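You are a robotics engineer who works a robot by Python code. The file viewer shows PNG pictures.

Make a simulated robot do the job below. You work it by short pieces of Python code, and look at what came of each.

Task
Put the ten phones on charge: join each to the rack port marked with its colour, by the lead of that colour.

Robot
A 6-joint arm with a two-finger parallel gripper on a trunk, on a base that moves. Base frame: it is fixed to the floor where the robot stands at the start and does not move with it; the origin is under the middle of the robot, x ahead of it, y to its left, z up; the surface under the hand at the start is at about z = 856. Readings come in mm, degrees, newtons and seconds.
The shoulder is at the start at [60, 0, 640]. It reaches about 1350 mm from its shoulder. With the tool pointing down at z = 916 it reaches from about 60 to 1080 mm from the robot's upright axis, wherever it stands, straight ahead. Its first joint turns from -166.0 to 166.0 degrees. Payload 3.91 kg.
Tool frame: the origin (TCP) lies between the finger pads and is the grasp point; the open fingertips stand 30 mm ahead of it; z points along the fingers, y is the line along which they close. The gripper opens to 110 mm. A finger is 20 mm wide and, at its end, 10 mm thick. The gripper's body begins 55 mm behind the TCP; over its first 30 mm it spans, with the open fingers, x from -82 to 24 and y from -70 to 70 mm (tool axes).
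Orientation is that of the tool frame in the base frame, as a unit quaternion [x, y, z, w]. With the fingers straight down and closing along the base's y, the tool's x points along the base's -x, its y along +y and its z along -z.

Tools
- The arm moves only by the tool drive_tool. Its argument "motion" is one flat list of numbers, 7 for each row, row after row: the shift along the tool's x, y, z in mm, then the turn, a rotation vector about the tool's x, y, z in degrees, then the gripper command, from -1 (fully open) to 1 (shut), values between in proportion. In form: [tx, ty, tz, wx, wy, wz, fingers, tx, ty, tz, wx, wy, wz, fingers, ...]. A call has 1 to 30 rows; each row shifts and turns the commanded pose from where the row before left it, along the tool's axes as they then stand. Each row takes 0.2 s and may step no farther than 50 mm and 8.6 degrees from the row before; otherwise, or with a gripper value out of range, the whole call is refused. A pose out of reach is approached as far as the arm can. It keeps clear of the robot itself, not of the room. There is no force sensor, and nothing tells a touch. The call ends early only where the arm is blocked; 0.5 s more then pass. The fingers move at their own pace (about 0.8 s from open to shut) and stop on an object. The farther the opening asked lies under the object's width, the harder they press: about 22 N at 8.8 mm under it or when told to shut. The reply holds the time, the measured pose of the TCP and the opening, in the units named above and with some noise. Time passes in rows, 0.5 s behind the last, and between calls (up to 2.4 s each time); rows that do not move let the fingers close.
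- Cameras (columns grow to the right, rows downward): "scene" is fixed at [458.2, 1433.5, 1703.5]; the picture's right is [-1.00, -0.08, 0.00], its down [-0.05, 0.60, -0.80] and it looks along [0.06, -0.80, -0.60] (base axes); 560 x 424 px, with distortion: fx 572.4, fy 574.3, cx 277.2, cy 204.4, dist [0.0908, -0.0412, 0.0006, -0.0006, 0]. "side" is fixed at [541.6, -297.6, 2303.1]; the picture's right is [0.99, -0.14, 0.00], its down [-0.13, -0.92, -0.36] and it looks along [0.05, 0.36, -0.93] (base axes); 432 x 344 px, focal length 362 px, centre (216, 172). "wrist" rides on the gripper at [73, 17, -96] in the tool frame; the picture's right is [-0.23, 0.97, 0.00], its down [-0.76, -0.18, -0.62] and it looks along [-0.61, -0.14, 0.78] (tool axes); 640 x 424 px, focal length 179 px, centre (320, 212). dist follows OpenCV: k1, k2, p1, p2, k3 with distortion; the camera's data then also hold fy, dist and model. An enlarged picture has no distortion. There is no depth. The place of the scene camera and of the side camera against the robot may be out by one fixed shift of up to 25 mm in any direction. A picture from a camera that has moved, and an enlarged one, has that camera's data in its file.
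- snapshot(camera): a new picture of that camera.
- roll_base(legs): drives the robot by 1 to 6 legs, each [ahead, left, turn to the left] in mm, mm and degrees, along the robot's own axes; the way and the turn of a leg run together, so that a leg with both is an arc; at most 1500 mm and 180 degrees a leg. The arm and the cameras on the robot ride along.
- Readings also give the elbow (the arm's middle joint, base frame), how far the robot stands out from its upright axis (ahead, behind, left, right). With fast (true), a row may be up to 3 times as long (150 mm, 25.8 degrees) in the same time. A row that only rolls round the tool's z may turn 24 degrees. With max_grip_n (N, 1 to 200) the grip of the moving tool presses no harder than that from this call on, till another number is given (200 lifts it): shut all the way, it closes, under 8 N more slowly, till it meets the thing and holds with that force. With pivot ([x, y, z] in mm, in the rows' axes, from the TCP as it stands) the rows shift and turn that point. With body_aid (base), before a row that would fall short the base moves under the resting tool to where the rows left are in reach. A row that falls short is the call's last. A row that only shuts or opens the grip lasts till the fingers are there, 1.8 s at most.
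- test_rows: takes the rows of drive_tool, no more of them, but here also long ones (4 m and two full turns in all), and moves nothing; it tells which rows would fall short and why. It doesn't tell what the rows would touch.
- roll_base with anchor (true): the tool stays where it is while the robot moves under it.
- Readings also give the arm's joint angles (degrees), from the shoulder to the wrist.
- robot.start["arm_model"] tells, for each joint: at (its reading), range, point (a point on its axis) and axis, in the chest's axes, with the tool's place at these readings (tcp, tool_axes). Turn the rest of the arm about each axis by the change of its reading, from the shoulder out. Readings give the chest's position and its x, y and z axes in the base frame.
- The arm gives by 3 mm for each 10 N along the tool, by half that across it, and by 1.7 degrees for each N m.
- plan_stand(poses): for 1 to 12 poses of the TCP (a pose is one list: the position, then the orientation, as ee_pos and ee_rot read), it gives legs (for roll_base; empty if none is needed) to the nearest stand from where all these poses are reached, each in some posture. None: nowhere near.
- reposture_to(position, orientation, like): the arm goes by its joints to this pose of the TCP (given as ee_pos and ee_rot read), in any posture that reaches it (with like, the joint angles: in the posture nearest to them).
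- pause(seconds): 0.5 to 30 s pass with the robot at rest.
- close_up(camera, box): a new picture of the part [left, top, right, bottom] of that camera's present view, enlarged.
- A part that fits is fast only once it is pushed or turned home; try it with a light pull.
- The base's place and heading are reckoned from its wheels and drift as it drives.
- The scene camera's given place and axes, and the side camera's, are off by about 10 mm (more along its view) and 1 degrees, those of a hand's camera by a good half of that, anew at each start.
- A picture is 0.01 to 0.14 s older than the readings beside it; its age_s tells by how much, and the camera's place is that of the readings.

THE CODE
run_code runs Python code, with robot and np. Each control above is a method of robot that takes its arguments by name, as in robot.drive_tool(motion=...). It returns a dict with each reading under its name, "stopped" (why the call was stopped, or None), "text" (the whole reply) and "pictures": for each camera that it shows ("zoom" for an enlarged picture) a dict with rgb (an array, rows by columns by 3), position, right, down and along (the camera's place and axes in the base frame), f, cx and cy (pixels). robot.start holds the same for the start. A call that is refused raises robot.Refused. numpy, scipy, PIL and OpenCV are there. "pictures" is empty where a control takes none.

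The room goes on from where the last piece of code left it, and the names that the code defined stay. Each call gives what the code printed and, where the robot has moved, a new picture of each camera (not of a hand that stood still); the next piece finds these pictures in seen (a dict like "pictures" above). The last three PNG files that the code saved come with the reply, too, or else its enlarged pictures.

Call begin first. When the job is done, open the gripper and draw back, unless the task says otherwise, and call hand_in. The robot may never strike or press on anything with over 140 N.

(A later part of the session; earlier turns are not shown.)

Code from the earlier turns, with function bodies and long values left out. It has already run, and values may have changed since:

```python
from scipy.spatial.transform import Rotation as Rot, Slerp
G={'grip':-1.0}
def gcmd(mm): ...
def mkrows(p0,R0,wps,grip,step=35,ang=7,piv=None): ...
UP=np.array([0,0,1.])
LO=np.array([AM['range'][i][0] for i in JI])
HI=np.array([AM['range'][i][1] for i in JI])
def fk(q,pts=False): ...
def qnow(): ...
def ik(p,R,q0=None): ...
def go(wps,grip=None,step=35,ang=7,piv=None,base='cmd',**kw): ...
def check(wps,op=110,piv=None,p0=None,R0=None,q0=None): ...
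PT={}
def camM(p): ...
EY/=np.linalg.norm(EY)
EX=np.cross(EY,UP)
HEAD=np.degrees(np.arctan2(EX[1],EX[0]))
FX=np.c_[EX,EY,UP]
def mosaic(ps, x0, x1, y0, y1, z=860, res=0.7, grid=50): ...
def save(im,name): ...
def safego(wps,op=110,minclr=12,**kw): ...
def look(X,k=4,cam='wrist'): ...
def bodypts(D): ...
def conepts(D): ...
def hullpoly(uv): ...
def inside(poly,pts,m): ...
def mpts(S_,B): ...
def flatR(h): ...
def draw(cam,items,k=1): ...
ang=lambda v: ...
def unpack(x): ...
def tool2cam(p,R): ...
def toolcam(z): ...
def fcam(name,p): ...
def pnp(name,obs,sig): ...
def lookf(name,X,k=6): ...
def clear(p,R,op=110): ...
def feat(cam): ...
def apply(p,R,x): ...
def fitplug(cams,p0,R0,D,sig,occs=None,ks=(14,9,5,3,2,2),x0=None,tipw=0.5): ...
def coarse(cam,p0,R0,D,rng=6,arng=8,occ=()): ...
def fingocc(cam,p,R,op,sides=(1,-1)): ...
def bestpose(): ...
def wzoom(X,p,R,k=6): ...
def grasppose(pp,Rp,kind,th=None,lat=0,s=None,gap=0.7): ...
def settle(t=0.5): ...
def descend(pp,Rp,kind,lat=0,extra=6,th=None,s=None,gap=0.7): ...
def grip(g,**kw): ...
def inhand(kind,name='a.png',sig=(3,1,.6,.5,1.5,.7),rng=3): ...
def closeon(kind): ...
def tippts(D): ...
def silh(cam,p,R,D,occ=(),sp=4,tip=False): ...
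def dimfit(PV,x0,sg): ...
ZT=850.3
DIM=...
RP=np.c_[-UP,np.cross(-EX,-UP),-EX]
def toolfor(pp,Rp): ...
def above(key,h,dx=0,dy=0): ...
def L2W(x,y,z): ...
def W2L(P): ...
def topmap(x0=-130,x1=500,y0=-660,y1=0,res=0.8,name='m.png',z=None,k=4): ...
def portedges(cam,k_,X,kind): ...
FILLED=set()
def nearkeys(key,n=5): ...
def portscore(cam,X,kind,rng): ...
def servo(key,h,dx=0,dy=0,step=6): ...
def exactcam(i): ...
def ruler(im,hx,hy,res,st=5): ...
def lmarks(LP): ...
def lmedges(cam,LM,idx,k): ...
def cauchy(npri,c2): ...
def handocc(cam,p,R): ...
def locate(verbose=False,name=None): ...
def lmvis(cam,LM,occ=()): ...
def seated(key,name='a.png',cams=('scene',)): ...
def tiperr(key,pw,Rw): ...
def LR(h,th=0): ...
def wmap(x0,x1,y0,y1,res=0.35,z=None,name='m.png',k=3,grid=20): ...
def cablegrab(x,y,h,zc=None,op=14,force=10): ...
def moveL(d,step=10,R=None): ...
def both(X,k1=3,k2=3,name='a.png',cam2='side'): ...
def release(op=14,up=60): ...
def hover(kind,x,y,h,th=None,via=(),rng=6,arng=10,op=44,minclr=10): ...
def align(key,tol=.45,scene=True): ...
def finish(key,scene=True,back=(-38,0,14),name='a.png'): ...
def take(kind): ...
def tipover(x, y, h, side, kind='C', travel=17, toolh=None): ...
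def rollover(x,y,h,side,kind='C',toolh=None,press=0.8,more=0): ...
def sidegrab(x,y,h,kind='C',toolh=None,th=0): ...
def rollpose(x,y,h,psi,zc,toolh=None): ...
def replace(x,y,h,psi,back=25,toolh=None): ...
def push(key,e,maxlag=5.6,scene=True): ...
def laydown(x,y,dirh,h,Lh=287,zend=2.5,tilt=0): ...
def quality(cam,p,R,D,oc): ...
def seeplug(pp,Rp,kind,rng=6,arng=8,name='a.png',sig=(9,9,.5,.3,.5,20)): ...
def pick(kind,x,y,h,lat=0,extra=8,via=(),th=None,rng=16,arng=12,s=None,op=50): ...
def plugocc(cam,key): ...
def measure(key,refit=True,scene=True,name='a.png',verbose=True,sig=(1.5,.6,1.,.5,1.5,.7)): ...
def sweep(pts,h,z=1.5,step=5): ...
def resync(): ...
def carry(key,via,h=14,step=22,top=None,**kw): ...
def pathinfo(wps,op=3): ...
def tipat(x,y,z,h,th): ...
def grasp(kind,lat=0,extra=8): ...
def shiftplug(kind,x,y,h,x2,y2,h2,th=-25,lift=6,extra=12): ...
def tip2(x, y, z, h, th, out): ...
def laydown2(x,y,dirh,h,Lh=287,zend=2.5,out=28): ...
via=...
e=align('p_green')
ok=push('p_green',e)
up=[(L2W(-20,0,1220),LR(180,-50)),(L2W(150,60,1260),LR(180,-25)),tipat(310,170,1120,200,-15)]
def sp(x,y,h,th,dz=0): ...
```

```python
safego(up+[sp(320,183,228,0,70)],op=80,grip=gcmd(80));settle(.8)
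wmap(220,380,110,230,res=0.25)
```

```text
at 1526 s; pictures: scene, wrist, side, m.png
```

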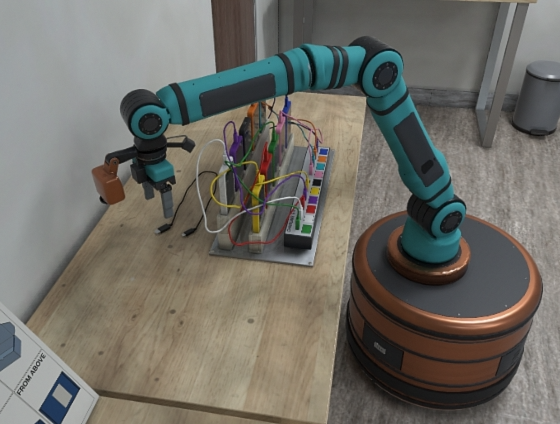

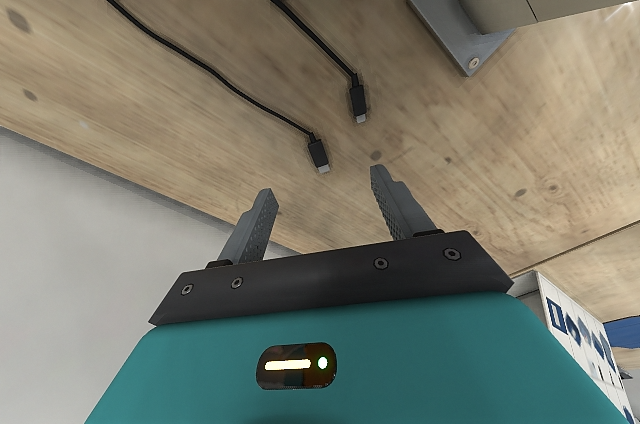

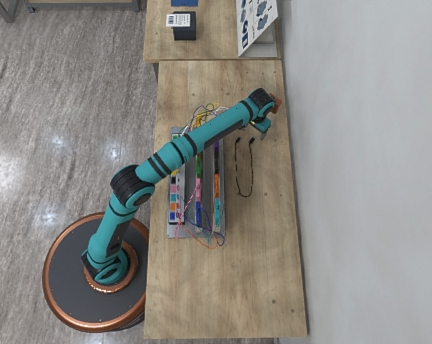

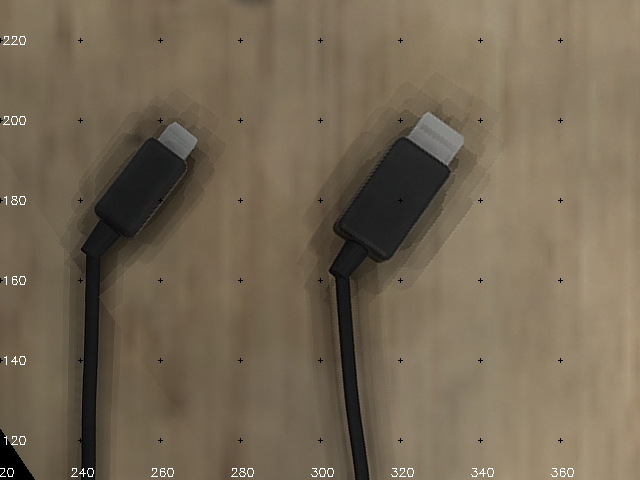

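```python
shiftplug('A',318,180.3,233,352,183,268,th=0,extra=12)
safego([sp(300,183,245,10,60)],op=30)
shiftplug('C',255,183.3,230,292,185,272,th=20,extra=12)
go([(G['cp'],G['cR'])]*2,grip=gcmd(90));settle(.8)
wmap(240,400,110,230,res=0.25)
```

```text
height over aim 1.6559314149869806
opening 14.8
STOPPED stopped in row 7: the arm was blocked; the commanded pose is now the measured one t: 1543.7
ee_pos: [740.0, 432.4, 908.3]
ee_rot: [-0.364, 0.916, -0.066, -0.155]
opening: 23.9
joint angles: [-33.4, 28.0, 0.0, 70.6, -3.8, 100.2, -10.0]
elbow: [324.8, 173.4, 1145.2]
joints allow a turn about the tool's z of: [180.0, -160.0]
robot x, y, heading: [1.6, -2.4, 0.2]
stands out: [874.0, 305.0, 562.0, 305.0]
chest position: [62.3, 2.0, 638.9]
chest axes: [[1.0, -0.0004, -0.0045], [0.0004, 1.0, -0.0024], [0.0045, 0.0024, 1.0]]
stopped in row 7: the arm was blocked; the commanded pose is now the measured one
Traceback (most recent call last):
  File "code157", line 3, in <module>
    shiftplug('C',255,183.3,230,292,185,272,th=20,extra=12)
    ~~~~~~~~~^^^^^^^^^^^^^^^^^^^^^^^^^^^^^^^^^^^^^^^^^^^^^^
  File "code107", line 5, in shiftplug
    go([(pose(x,y,h,14)[0]-G['off'],R),(pose(x,y,h,0)[0]-G['off'],R)],step=5);settle();print('height over aim',(bestpose()[0]-pose(x,y,h,0)[0])[2]);o=grip(1,max_grip_n=200);print('opening',o);assert o>DIM[kind]['W']-2.5
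    ~~^^^^^^^^^^^^^^^^^^^^^^^^^^^^^^^^^^^^^^^^^^^^^^^^^^^^^^^^^^^^^^^^^^^^^^^
  File "code8", line 13, in go
    return drive(rows,**kw)
  File "code8", line 6, in drive
    print('STOPPED',out['stopped'],out['text']); G['cp']=G['p'].copy();G['cR']=G['R'].copy(); raise RuntimeError('stopped')
                                                                                              ^^^^^^^^^^^^^^^^^^^^^^^^^^^^^
RuntimeError: stopped
at 1544 s; pictures: scene, wrist, side
```

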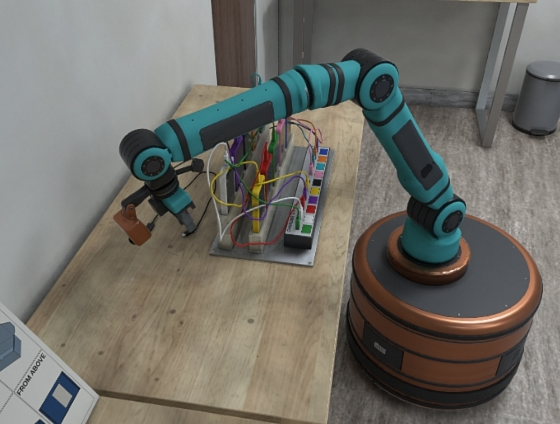

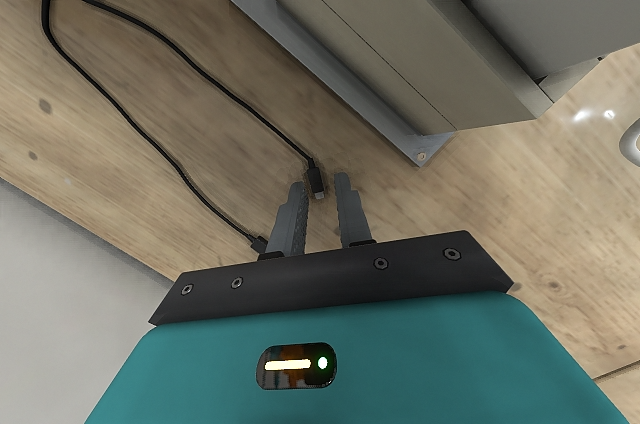

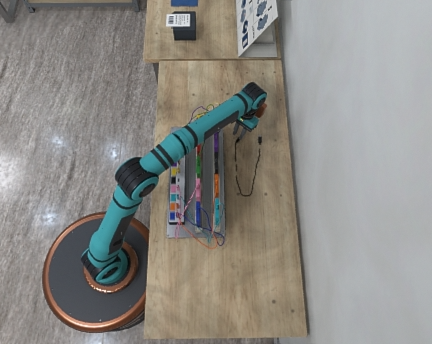

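```python
print(W2L(G['p']),W2L(np.array([324.8,173.4,1145.2])))
go([(G['cp']+UP*60,G['cR'])],step=10)
go([(G['cp']+UP*110,LR(215,0))],step=20);settle(.8)
print(G['r']['text'])
both(L2W(156,120,1060),4,5)
```

```text
[259.69 197.72 908.3 ] [-122.57 -107.8  1145.2 ]
t: 1548.2
ee_pos: [739.1, 432.8, 1076.7]
ee_rot: [-0.245, 0.969, 0.001, -0.003]
opening: 23.9
joint angles: [-32.5, 21.9, 0.0, 61.1, 0.2, 97.1, 4.1]
elbow: [283.2, 140.4, 1174.0]
robot x, y, heading: [1.5, -2.3, 0.2]
stands out: [866.0, 305.0, 522.0, 305.0]
chest position: [62.1, 1.9, 638.9]
chest axes: [[1.0, 0.0, -0.0042], [0.0, 1.0, -0.0021], [0.0042, 0.0021, 1.0]]
at 1548 s; pictures: scene, wrist, side, a.png
```

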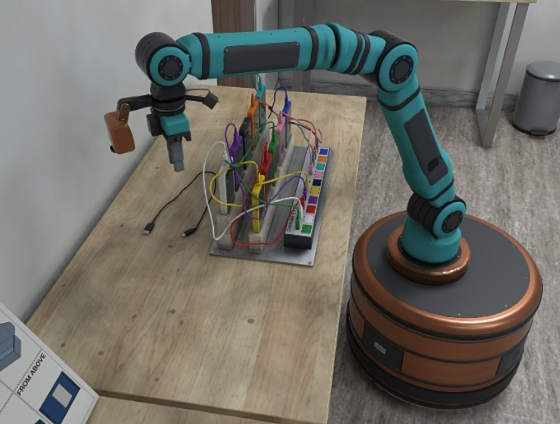

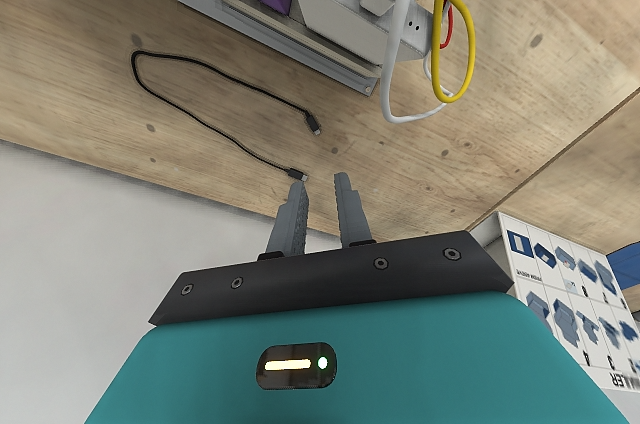

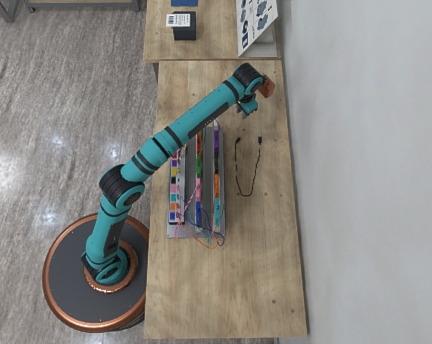

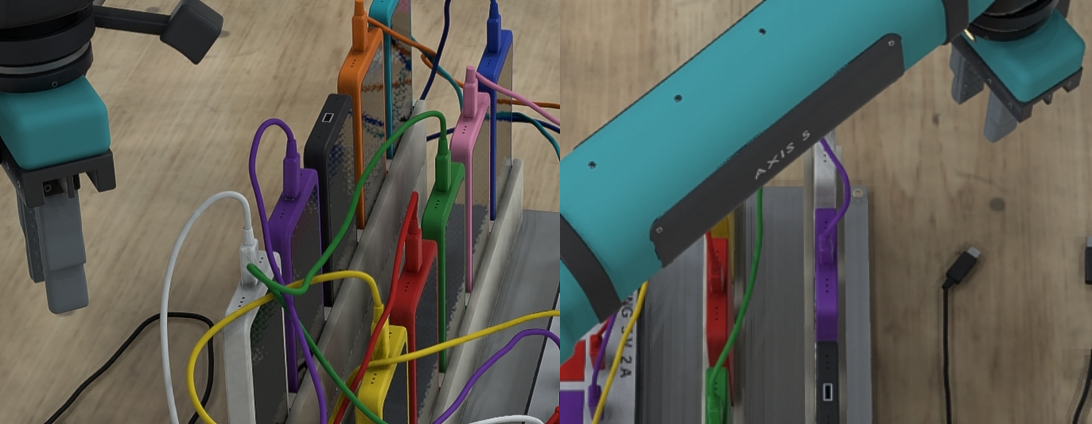

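```python
def armd(q,verbose=False):
    p,R,P=fk(np.array(q,float),True);a,b=P[3],P[4]
    out={}
    for k in PT:
        if k[0]!='p': continue
        X=PT[k]+UP*(34 if k in FILLED else 0)
        pts=[X]+[PT[k]+EY*s for s in(-36,36)]
        d=[]
        for X in pts:
            t=np.clip((X-a)@(b-a)/((b-a)@(b-a)),0,1);d.append(np.linalg.norm(a+t*(b-a)-X))
        out[k]=np.round(d)
    if verbose: print([np.round(W2L(x)) for x in P]);print(out)
    return min(v.min() for v in out.values())
armd([-33.4,28.0,70.6,-3.8,100.2,-10.0],True)
qq=ik(*sp(255,183.3,230,20,0),q0=np.array([-33.4,28.0,70.6,-3.8,100.2,-10.0]))[0];print(qq);armd(qq,True)
qq=ik(*sp(318,180,233,0,0),q0=np.array([-33.4,28.0,70.6,-3.8,100.2,-10.0]))[0];print(qq);armd(qq,True)
for x,y,hh,k in ((292,185,90,'C'),(352,183,85,'A'),(352,183,60,'A')):
    Rp=flatR(hh+HEAD);pp=L2W(x,y,ZT+4.5)+Rp[:,0]*13;pg,Rg=grasppose(pp,Rp,k)
    qq=ik(pg,Rg,q0=np.array([-24.,18,90,28,59,111]))[0];print(k,np.round(qq));armd(qq,True)
```

```text
[array([-366., -310.,  491.]), array([-366., -310.,  641.]), array([-121., -105., 1142.]), array([  16.,   11., 1162.]), array([ 298.,  248., 1106.]), array([ 284.,  230., 1040.])]
{'p_blue': array([236., 283., 228.]), 'p_pink': array([168., 214., 174.]), 'p_green': array([118., 164., 138.]), 'p_red': array([ 98., 134., 135.]), 'p_yellow': array([124., 139., 165.]), 'p_teal': array([251., 291., 237.]), 'p_orange': array([181., 222., 171.]), 'p_black': array([134., 158., 113.]), 'p_purple': array([ 56., 103.,  79.]), 'p_white': array([59., 79., 99.])}
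[-32.88  28.84  72.5   -3.59  98.35 -10.34]
[array([-366., -310.,  491.]), array([-366., -310.,  641.]), array([-114., -103., 1138.]), array([  25.,   13., 1149.]), array([ 307.,  245., 1076.]), array([ 291.,  227., 1010.])]
{'p_blue': array([229., 275., 218.]), 'p_pink': array([157., 204., 160.]), 'p_green': array([103., 149., 121.]), 'p_red': array([ 83., 117., 119.]), 'p_yellow': array([116., 124., 155.]), 'p_teal': array([244., 283., 227.]), 'p_orange': array([172., 212., 159.]), 'p_black': array([119., 144.,  95.]), 'p_purple': array([37., 84., 59.]), 'p_white': array([52., 60., 90.])}
[-28.98  25.47  76.66   0.    77.87 -17.33]
[array([-366., -310.,  491.]), array([-366., -310.,  641.]), array([-125., -137., 1156.]), array([  22.,  -32., 1165.]), array([ 318.,  180., 1086.]), array([ 318.,  180., 1016.])]
{'p_blue': array([202., 249., 199.]), 'p_pink': array([140., 187., 150.]), 'p_green': array([ 99., 142., 129.]), 'p_red': array([108., 130., 149.]), 'p_yellow': array([158., 158., 198.]), 'p_teal': array([213., 255., 199.]), 'p_orange': array([140., 183., 131.]), 'p_black': array([ 96., 118.,  80.]), 'p_purple': array([43., 74., 84.]), 'p_white': array([101.,  93., 138.])}
C [-24.  18.  90.  28.  60. 109.]
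[array([-366., -310.,  491.]), array([-366., -310.,  641.]), array([-169., -195., 1190.]), array([ -13., -104., 1180.]), array([ 292.,   75., 1064.]), array([ 292.,  107., 1002.])]
{'p_blue': array([163., 211., 163.]), 'p_pink': array([104., 152., 123.]), 'p_green': array([ 91., 120., 129.]), 'p_red': array([137., 137., 177.]), 'p_yellow': array([205., 190., 243.]), 'p_teal': array([164., 207., 147.]), 'p_orange': array([ 85., 131.,  79.]), 'p_black': array([57., 68., 62.]), 'p_purple': array([ 84.,  72., 121.]), 'p_white': array([163., 136., 195.])}
A [-22.  22.  84.  27.  60. 113.]
[array([-366., -310.,  491.]), array([-366., -310.,  641.]), array([-131., -184., 1172.]), array([  28.,  -98., 1168.]), array([ 342.,   72., 1063.]), array([ 345.,  105., 1001.])]
{'p_blue': array([152., 201., 157.]), 'p_pink': array([102., 147., 128.]), 'p_green': array([105., 127., 146.]), 'p_red': array([158., 156., 199.]), 'p_yellow': array([229., 213., 268.]), 'p_teal': array([148., 193., 134.]), 'p_orange': array([ 71., 119.,  76.]), 'p_black': array([69., 69., 82.]), 'p_purple': array([108.,  93., 146.]), 'p_white': array([187., 161., 221.])}
A [-24.  19.  89.  18.  49. 142.]
[array([-366., -310.,  491.]), array([-366., -310.,  641.]), array([-163., -189., 1186.]), array([  -8.,  -96., 1177.]), array([ 296.,   87., 1063.]), array([ 313.,  115., 1001.])]
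{'p_blue': array([167., 215., 167.]), 'p_pink': array([107., 155., 125.]), 'p_green': array([ 90., 121., 127.]), 'p_red': array([132., 134., 172.]), 'p_yellow': array([199., 185., 237.]), 'p_teal': array([169., 212., 153.]), 'p_orange': array([ 91., 137.,  84.]), 'p_black': array([59., 72., 60.]), 'p_purple': array([ 78.,  68., 114.]), 'p_white': array([156., 130., 188.])}
at 1548 s; pictures: none, as the robot has not moved
```

```python
_check0=globals().get('_check0',check)
def check(wps,op=110,piv=None,p0=None,R0=None,q0=None):
    p=G['cp'].copy() if p0 is None else p0.copy();R=G['cR'].copy() if R0 is None else R0.copy();q=qnow() if q0 is None else q0
    rows,_,_=mkrows(p,R,wps,0,25,6,piv);m=[];qs=[];dq=0
    for r_ in rows:
        p=p+R@np.array(r_[:3]);R=R@Rot.from_rotvec(np.radians(r_[3:6])).as_matrix()
        q1,e=ik(p,R,q);dq=max(dq,abs(q1-q).max());q=q1;qs.append(q);m.append(np.r_[clear(p,R,op),armd(q)-50])
    qs=np.array(qs)
    return dict(clr=np.min(m,0),marg=np.minimum(qs-LO,HI-qs).min(0),dq=round(dq,1),q5=round(np.abs(qs[:,4]).min(),1),q=q)
safego([(L2W(250,170,1230),LR(195,-25)),(L2W(100,100,1250),LR(180,-50)),(L2W(88,92,1180),LR(180,-62)),(L2W(88,92,1150),LR(180,-62))],op=24);settle(1)
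seated('p_purple',name='a.png')
safego([(L2W(88,92,1170),LR(180,-62)),(L2W(88,184,1170),LR(180,-62)),(L2W(88,184,1150),LR(180,-62))],op=24);settle(1)
seated('p_white',name='b.png')
safego([(L2W(60,170,1220),LR(180,-58)),(L2W(-70,100,1220),LR(180,-50))],op=24);settle(.5)
topmap(100,490,-160,300,res=0.6)
```

```text
p_purple front face [-0.   -0.5   0.42] angles [ 4.16 -1.36  0.92] 0.92
p_white front face [ 0.3  -0.86 -0.27] angles [ 0.08  0.1  -0.25] 0.9
at 1558 s; pictures: scene, wrist, side, a.png, b.png, m.png
```

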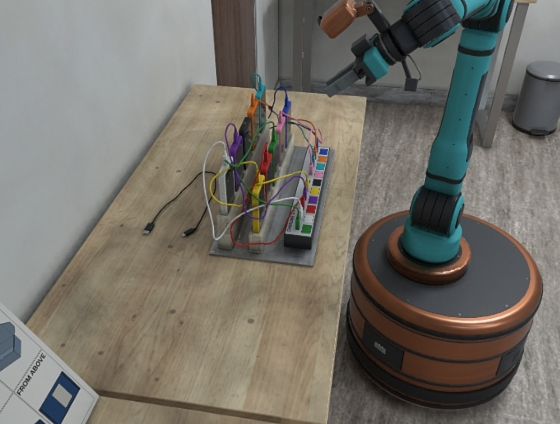

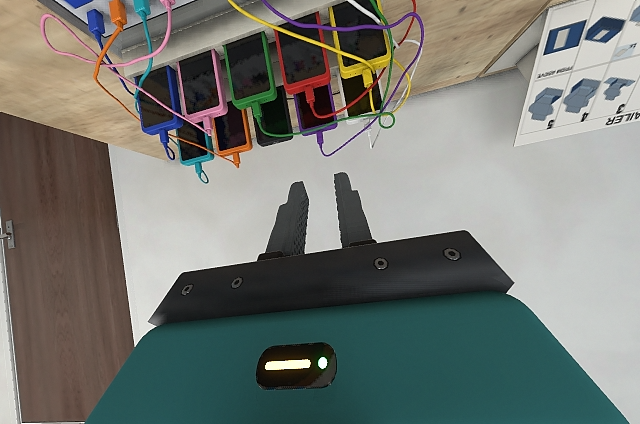

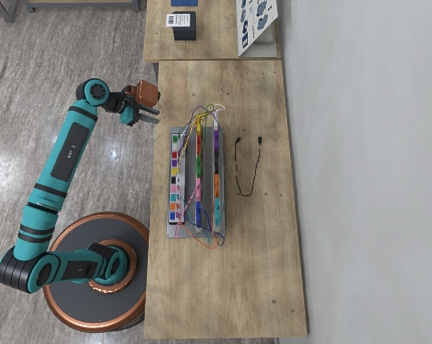

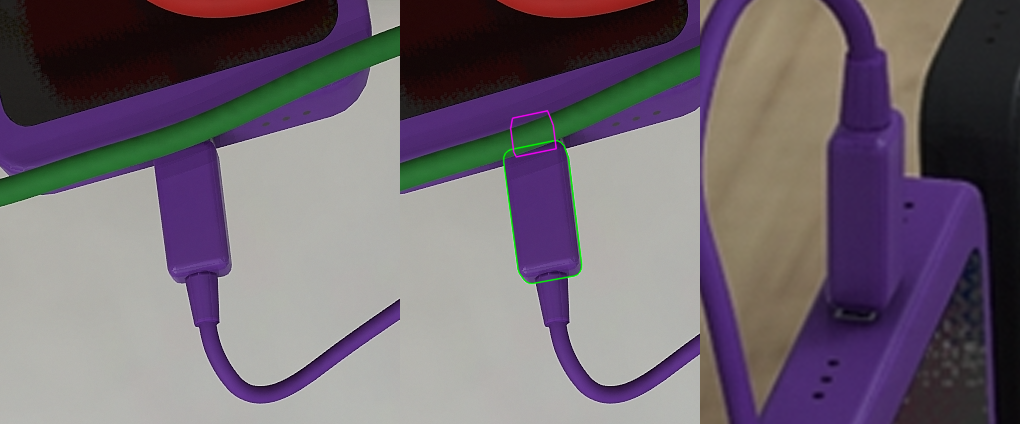

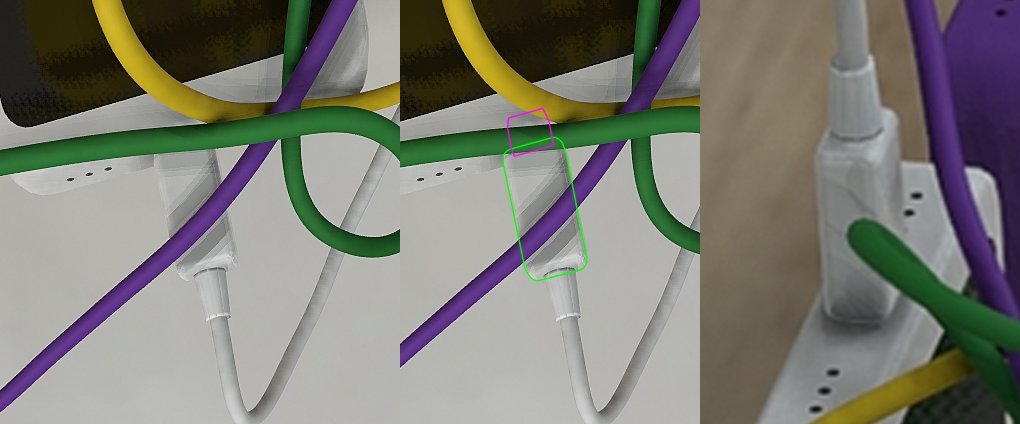

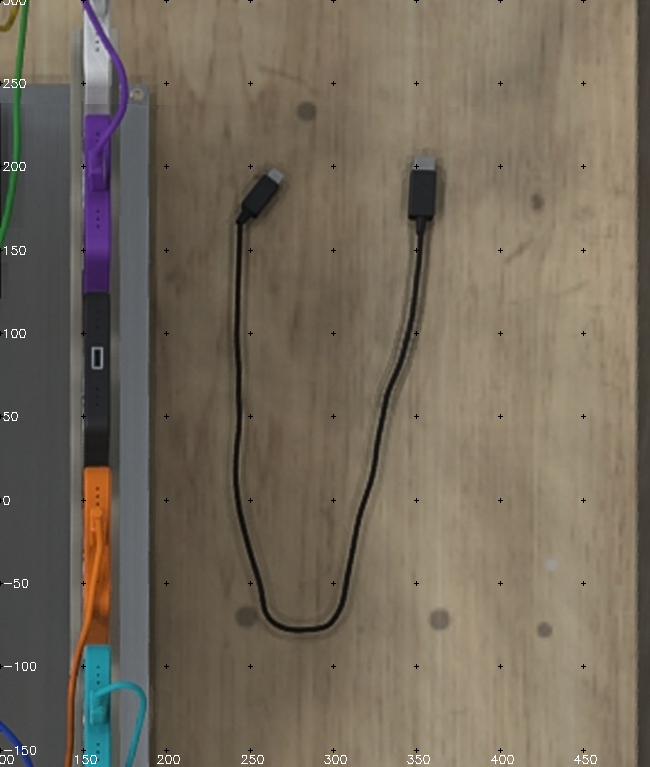

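```python
print(G['rel'])
def around(key,dz=0.):
    kind='A' if key[0]=='r' else 'C';D=DIM[kind];t=np.radians(28);a=np.array([np.cos(t),0,np.sin(t)]);w=np.array([0,np.sign(G['rel'][1][1,1]),0.])
    G['rel']=(np.array([11.8,0,37.3]),np.c_[a,w,np.cross(a,w)]);pt,Rt=toolfor(PT[key]+UP*dz,RP)
    b=-EX*32+UP*28
    safego([(pt+b+UP*45-EX*10,Rt),(pt+b,Rt)],op=D['W']+10,grip=gcmd(D['W']+10),step=22,minclr=3);settle(.8)
    p,R=locate();G['off']=p-G['cp']
    go([(pt+b*.4-G['off'],Rt),(pt-G['off'],Rt)],step=6);settle(.7)
    p,R=locate();print('tool err',(p-pt)@FX,G['loc']['inl'])
    if np.linalg.norm(p-pt)>.7:
        go([(G['cp']+pt-p,G['cR'])],step=2);settle(.7);p,R=locate();print('tool err',(p-pt)@FX)
    G['off']=p-G['cp'];G['rel']=(R.T@(PT[key]+UP*dz-p),R.T@RP);G['kind']=kind
    z=wzoom(PT[key]+UP*10,p,R,5);save(z['rgb'],'a.png')
safego([(L2W(40,92,1210),LR(180,-60))],op=24)
around('p_purple',.4)
```

```text
(array([11.9 , -0.06, 37.74]), array([[ 0.89, -0.  ,  0.45],
       [-0.  , -1.  , -0.  ],
       [ 0.45, -0.  , -0.89]]))
tool err [ 0.93  0.12 -1.49] 0.86
tool err [-0.05 -0.06  0.28]
at 1566 s; pictures: scene, wrist, side, a.png
```

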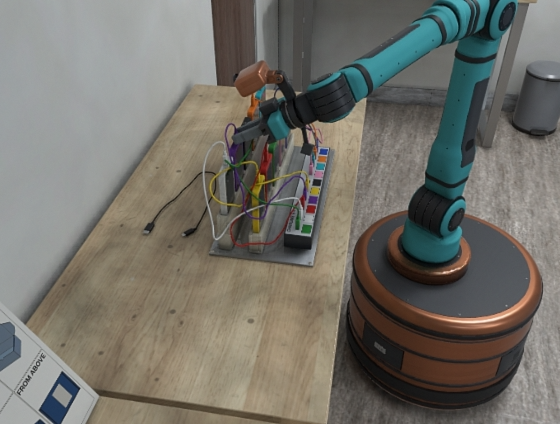

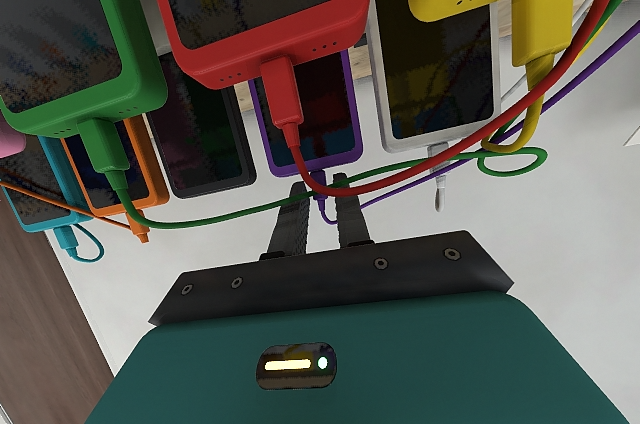

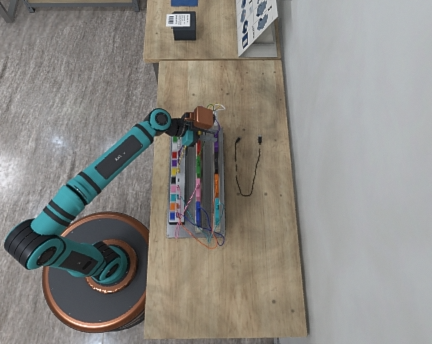

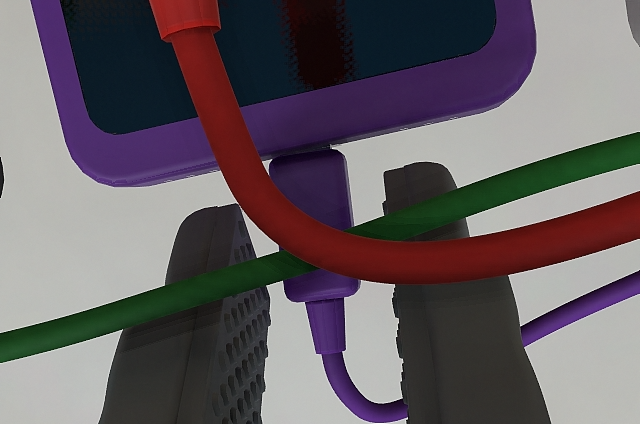

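```python
FILLED.discard('p_purple')
o=grip(1,max_grip_n=200);settle(.5);print('opening',o)
e,a=measure('p_purple',verbose=True,name=None)
z0=G['off'][2];r0=G['rel'][0].copy()
for i in range(5):
    lag=G['off'][2]-z0
    if lag>4.6: break
    go([(G['cp']-UP*float(np.clip(5.5-lag,1.,2.)),G['cR'])],step=1);settle();e,a=measure('p_purple',verbose=False)
G['lag']=G['off'][2]-z0;print('lag',G['lag'])
finish('p_purple',back=(-32,0,28))
```

```text
opening 11.4
loc {'n': 106, 'inl': 0.86, 'med': 0.15, 'x': array([ 0.16,  0.86, -0.29,  0.05,  0.02,  0.05])}
fit 0.66 [0.18 0.23 0.01 0.   0.   0.03] rel [12.12 -0.18 37.57] 28.1
tip [ 0.15 -0.28 -5.68] ang [-0.1   0.13 -0.01] offz -0.3 loc 106 0.86
tip [-0.01 -0.34 -5.7 ] ang [-0.07 -0.37  0.03] offz 1.5 loc 101 0.8
tip [-0.15 -0.43 -6.14] ang [-0.05 -0.61  0.03] offz 2.9 loc 105 0.87
tip [-0.66 -0.51 -6.23] ang [-0.05 -0.84  0.05] offz 4.7 loc 105 0.77
lag 5.004945636194634
pull: tip [-0.08 -0.36 -6.23] ang [-0.33  0.26  0.04] offz -1.0 loc 106 0.83
p_purple front face [ 0.15 -0.08 -0.2 ] angles [ 0.23 -0.43  1.27] 0.96
at 1580 s; pictures: scene, wrist, side, a.png
```

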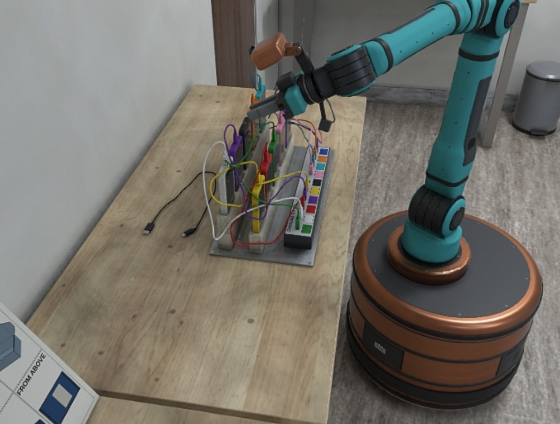

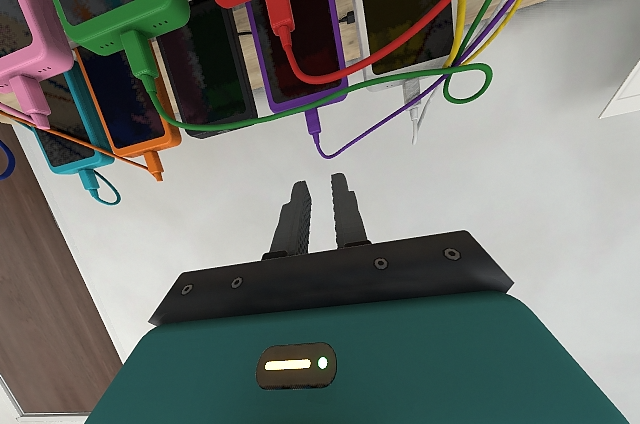

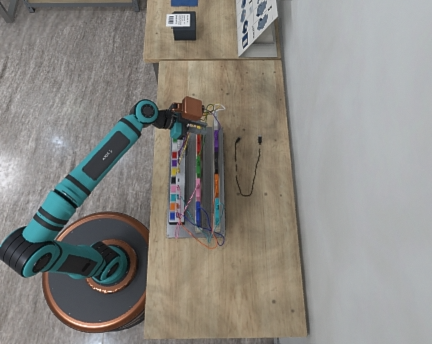

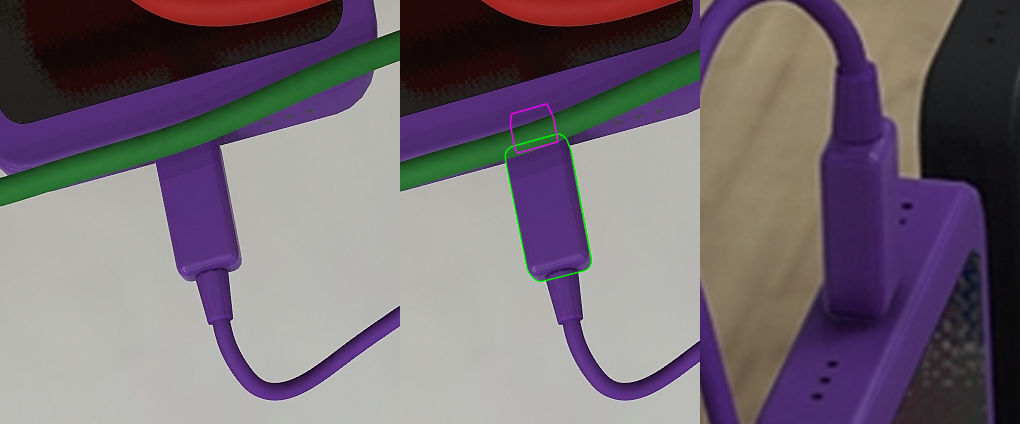

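```python
resync()
q0=np.array([-10.,18,85,0,75,0])
def opt(x,y,hh,th=0,out=0):
    p,R=tip2(x,y,ZT+.6,hh,th,out);q=ik(p,R,q0=q0)[0];print((x,y,hh,th,out),np.round(clear(p,R,14)),'arm',armd(q),np.round(q))
for o_ in (0,-8,-15,10):
    opt(283,-78,180,0,o_);opt(304,-68,235,0,o_);opt(313,-20,260,0,o_);opt(313,-20,80,0,o_);opt(322,20,78,0,o_)
q0=np.array([-5.,18,85,0,75,40]);R=LR(138,18);p=L2W(246,-230.5,ZT+0.3)-R@[-10,0,30];q=ik(p,R,q0=q0)[0];armd(q,True)
```

```text
resync [ 0.22 -1.77 -1.05] [-0.15  0.04  0.15]
(283, -78, 180, 0, 0) [174.  90.  20.   1.  66.] arm 47.0 [-13.  11.  98.   0.  72.  20.]
(304, -68, 235, 0, 0) [200. 118.  48.   1.  64.] arm 51.0 [-13.  13.  95.   0.  72. -35.]
(313, -20, 260, 0, 0) [216. 145.  75.   1.  86.] arm 48.0 [-16.  15.  92.   0.  73. -57.]
(313, -20, 80, 0, 0) [213. 142.  72.   1.  89.] arm 48.0 [-16.  15.  92.   0.  73. 123.]
(322, 20, 78, 0, 0) [221. 150.  80.   1.  80.] arm 60.0 [-19.  18.  88.   0.  74. 128.]
(283, -78, 180, 0, -8) [192. 106.  36.  -1.  45.] arm 53.0 [-13.  14.  94.   0.  80.  20.]
(304, -68, 235, 0, -8) [220. 135.  65.  -2.  43.] arm 55.0 [-13.  16.  91.   0.  81. -35.]
(313, -20, 260, 0, -8) [230. 157.  87.  -2.  66.] arm 52.0 [-16.  18.  87.   0.  82. -57.]
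(313, -20, 80, 0, -8) [227. 153.  83.  -2.  67.] arm 52.0 [-16.  18.  87.   0.  82. 123.]
(322, 20, 78, 0, -8) [234. 161.  91.  -2.  57.] arm 61.0 [-19.  21.  84.   0.  83. 128.]
(283, -78, 180, 0, -15) [209. 121.  51.  -3.  28.] arm 54.0 [-13.  17.  91.   0.  88.  20.]
(304, -68, 235, 0, -15) [234. 150.  80.  -4.  27.] arm 56.0 [-13.  19.  88.   0.  89. -35.]
(313, -20, 260, 0, -15) [242. 168.  98.  -5.  37.] arm 51.0 [-16.  21.  84.   0.  90. -57.]
(313, -20, 80, 0, -15) [240. 165.  95.  -5.  38.] arm 51.0 [-16.  21.  84.   0.  90. 123.]
(322, 20, 78, 0, -15) [247. 172. 102.  -4.  29.] arm 59.0 [-19.  24.  80.   0.  91. 128.]
(283, -78, 180, 0, 10) [150.  66.  -4.  -2.  82.] arm 37.0 [-13.   7. 103.  -0.  60.  20.]
(304, -68, 235, 0, 10) [176.  94.  24.  -3.  81.] arm 40.0 [-13.   9. 100.  -0.  61. -35.]
(313, -20, 260, 0, 10) [201. 127.  52.  -3. 101.] arm 37.0 [-17.  12.  97.  -0.  61. -57.]
(313, -20, 80, 0, 10) [198. 124.  51.  -3. 104.] arm 37.0 [-17.  12.  97.  -0.  61. 123.]
(322, 20, 78, 0, 10) [206. 133.  60.  -3.  94.] arm 52.0 [-19.  14.  94.  -0.  62. 128.]
[array([-366., -310.,  491.]), array([-366., -310.,  641.]), array([-236., -303., 1221.]), array([ -56., -293., 1205.]), array([ 293., -273., 1077.]), array([ 277., -258., 1011.])]
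{'p_blue': array([139., 144., 187.]), 'p_pink': array([214., 201., 260.]), 'p_green': array([299., 278., 343.]), 'p_red': array([387., 362., 430.]), 'p_yellow': array([476., 449., 518.]), 'p_teal': array([102.,  90., 148.]), 'p_orange': array([191., 166., 233.]), 'p_black': array([287., 252., 322.]), 'p_purple': array([373., 342., 412.]), 'p_white': array([465., 432., 503.])}
at 1580 s; pictures: scene, wrist, side
```

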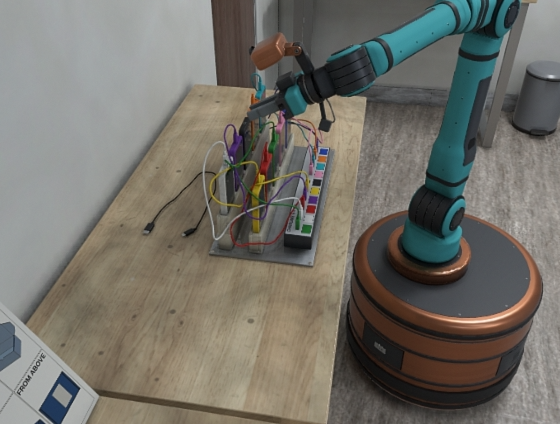

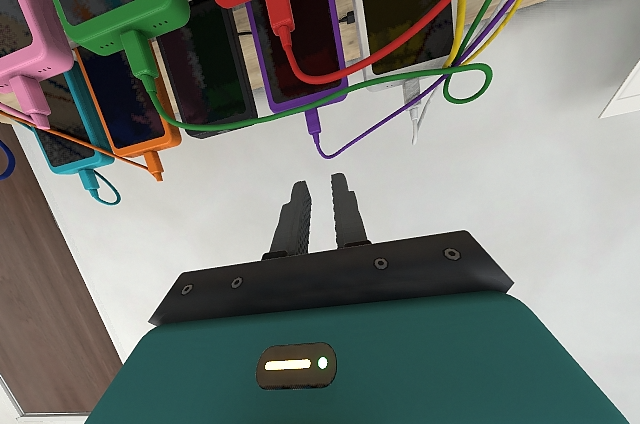

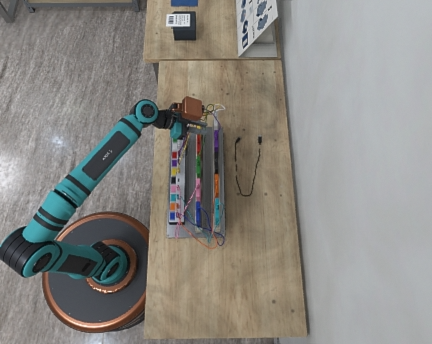

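```python
R=LR(180,12);p=L2W(289,-78,ZT+0.3)-R@[-10,0,30]
w=[(L2W(100,60,1230),LR(180,-50)),(L2W(230,-40,1240),LR(180,-15)),(p+UP*200,R),(p+UP*25,R)]
c=check(w+[(p,R)],14);print(c);armd(c['q'],True)
safego(w,op=14,grip=gcmd(14),step=22);settle(.8)
wmap(240,340,-120,-40,res=0.2)
both(L2W(156,-110,1090),6,4)
```

```text
{'clr': array([202.38, 112.48,  42.48,   0.3 ,  37.19,  11.  ]), 'marg': array([116.61,  73.53,  45.73, 110.23,  10.33, 101.9 ]), 'dq': np.float64(6.5), 'q5': np.float64(59.3), 'q': array([-11.85,  14.76,  92.67,   3.81,  83.99,  17.76])}
[array([-366., -310.,  491.]), array([-366., -310.,  641.]), array([-180., -248., 1202.]), array([  -9., -191., 1194.]), array([ 328.,  -78., 1083.]), array([ 314.,  -78., 1014.])]
{'p_blue': array([114., 158., 141.]), 'p_pink': array([121., 142., 164.]), 'p_green': array([178., 175., 222.]), 'p_red': array([253., 237., 295.]), 'p_yellow': array([334., 312., 375.]), 'p_teal': array([ 70., 120.,  83.]), 'p_orange': array([ 61.,  81., 106.]), 'p_black': array([146., 119., 175.]), 'p_purple': array([218., 192., 256.]), 'p_white': array([304., 274., 341.])}
at 1587 s; pictures: scene, wrist, side, m.png, a.png
```

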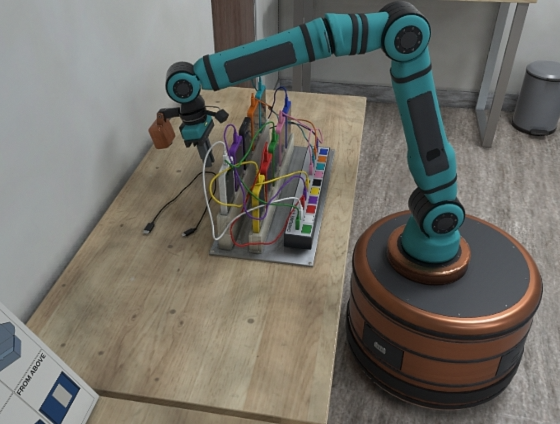

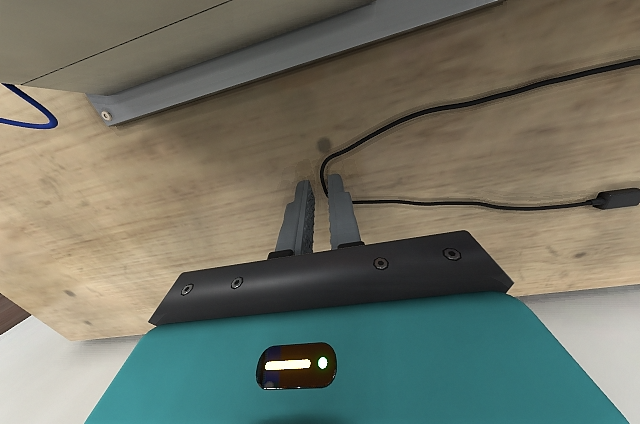

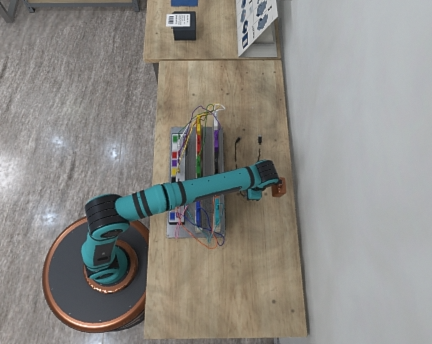

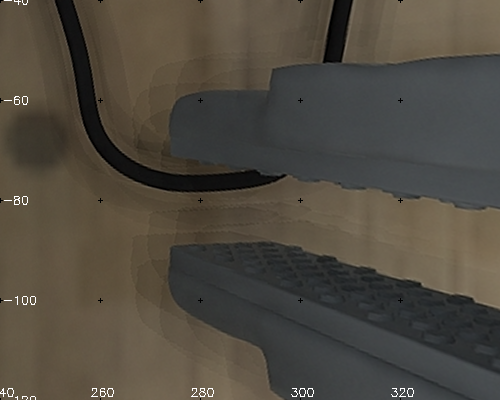

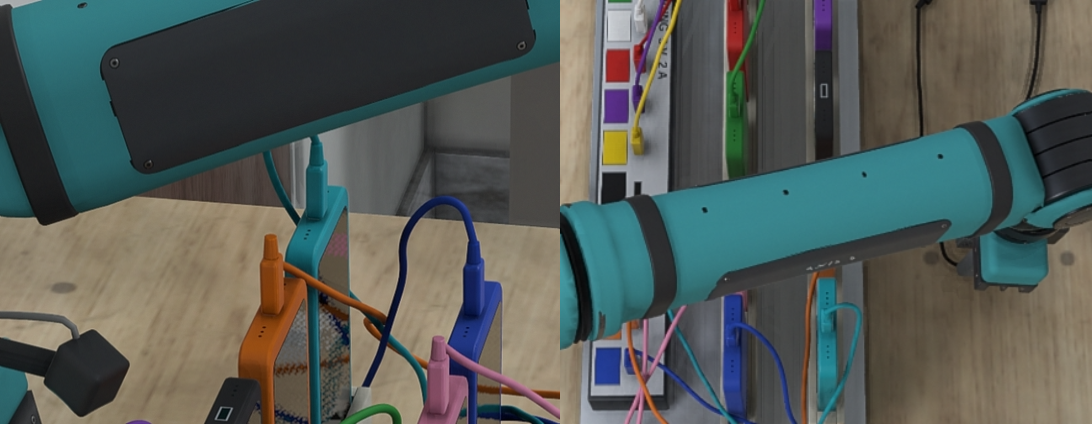

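```python
p=L2W(287,-76.5,ZT+0.3)-R@[-10,0,30]
go([(p+UP*15-G['off'],R),(p-G['off'],R)],step=4);settle()
pb,Rb=bestpose();print('corner at',W2L(pb+Rb@[-10,0,30]));o=grip(1,max_grip_n=10);o=settle(.8)['opening'];print('opening',o)
if o>1.5:
    wl=[tipat(295,-70,890,180,12),tipat(310,-40,970,165,8),tip2(320,20,1070,125,0,10),tip2(325,100,1150,95,0,20),tip2(325,130,1195,90,0,26)]
    wl=[(p_-G['off'],R_) for p_,R_ in wl];print(check(wl,3))
    safego(wl,op=3,minclr=-2,step=20);settle(2)
    print(G['r']['opening']);both(L2W(325,130,1000),2.2,3)
```

```text
corner at [287.31 -76.44 850.34]
opening 2.9
{'clr': array([219.38, 122.18,  52.18,  17.86,   7.94,  21.  ]), 'marg': array([138.12,  97.28,  54.4 , 159.19,  22.91,  49.5 ]), 'dq': np.float64(6.0), 'q5': np.float64(81.4), 'q': array([-25.88,  16.18,  56.4 ,  -0.76,  81.43, 122.5 ])}
2.9
at 1600 s; pictures: scene, wrist, side, a.png
```

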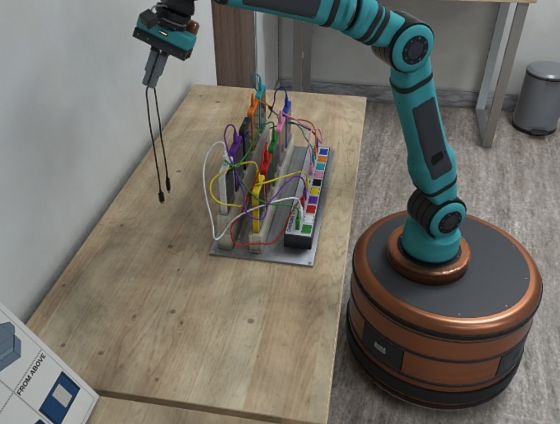

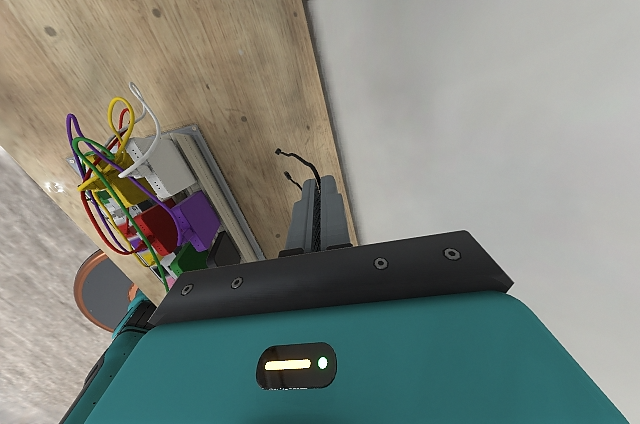

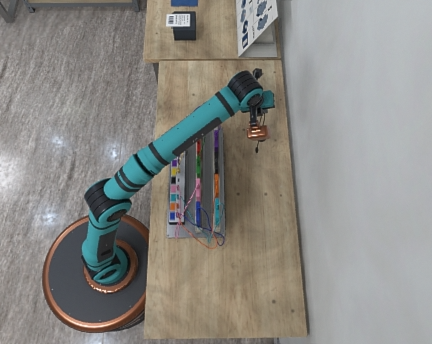

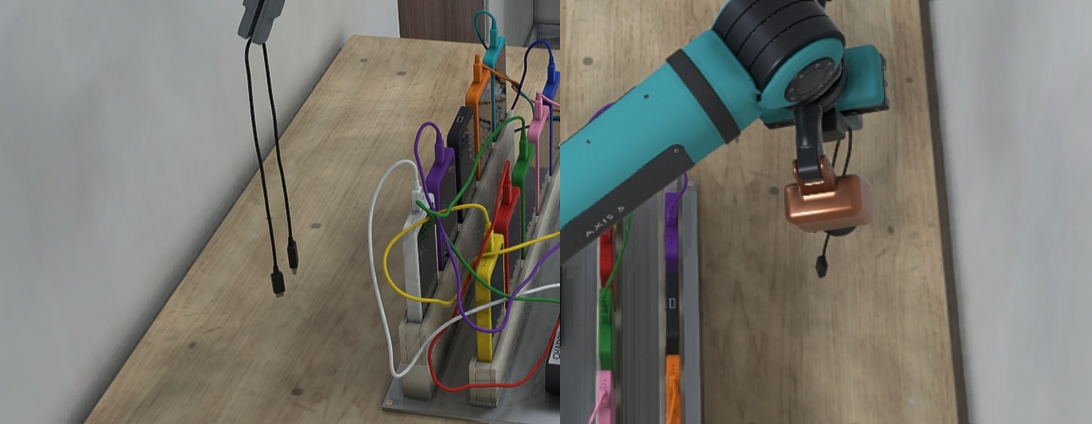

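```python
h=90
wl=[tip2(320,250,1195,h,0,30),tip2(255,405,1190,h,0,35),tip2(120,428,1190,h,0,32),tip2(-30,420,1180,h,0,28)]
wl=[(p_-G['off'],R_) for p_,R_ in wl];print(check(wl,3))
safego(wl,op=3,minclr=-2,step=22);settle(2.5)
both(L2W(-30,420,950),2.5,3)
```

```text
{'clr': array([311.02, 186.06, 142.18, 321.92, 113.88, 198.  ]), 'marg': array([105.07,  90.03,  39.1 , 162.17,  34.04,  16.38]), 'dq': np.float64(2.4), 'q5': np.float64(75.5), 'q': array([-58.93,  12.55,  63.48,  -1.83,  76.04, 155.62])}
at 1609 s; pictures: scene, wrist, side, a.png
```

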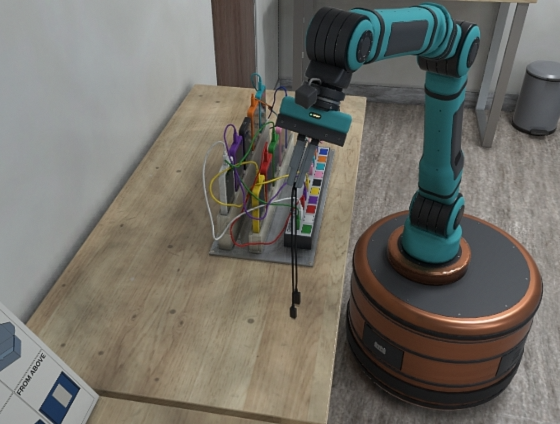

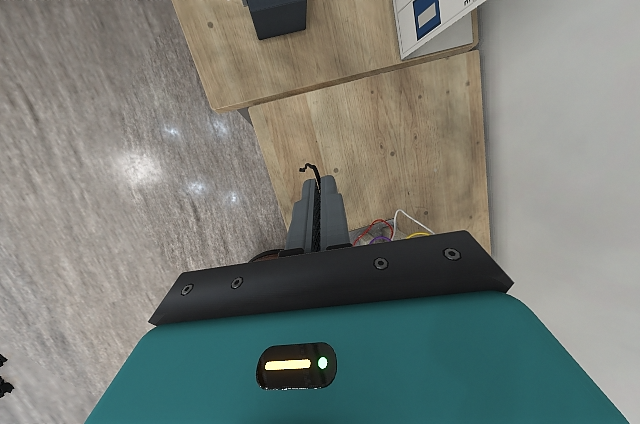

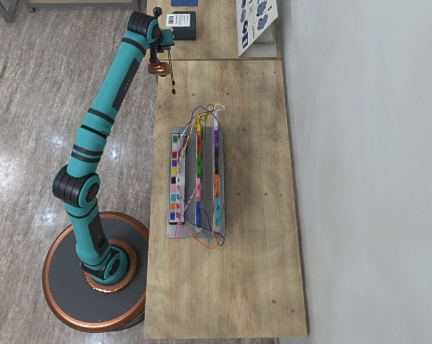

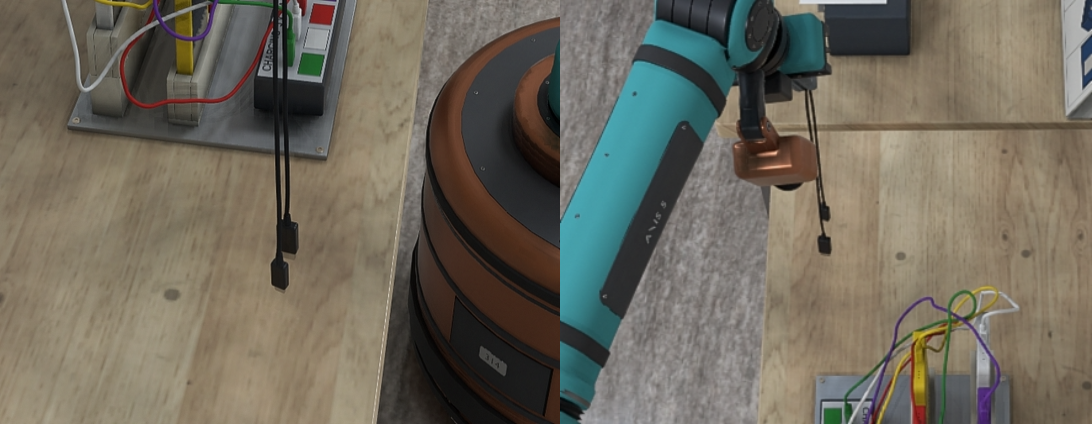

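```python
wl=laydown2(-45,405,0,90,Lh=285)
print(check(wl,3))
safego(wl,op=3,minclr=-2,step=18);settle(.8)
release()
safego([tip2(238,410,1030,90,0,10),tip2(150,330,1210,135,0,25),(L2W(-70,100,1210),LR(180,-50))],op=14);settle(.5)
topmap(-130,350,200,600,res=0.5)
```

```text
{'clr': array([189.45,  60.53,  43.77,   1.4 , 164.19,  18.  ]), 'marg': array([104.49,  81.75,  54.  , 162.  ,  23.32,  15.6 ]), 'dq': np.float64(4.6), 'q5': np.float64(70.3), 'q': array([-42.98,  36.25,  59.09,   0.  ,  84.67, 139.67])}
at 1626 s; pictures: scene, wrist, side, m.png
```

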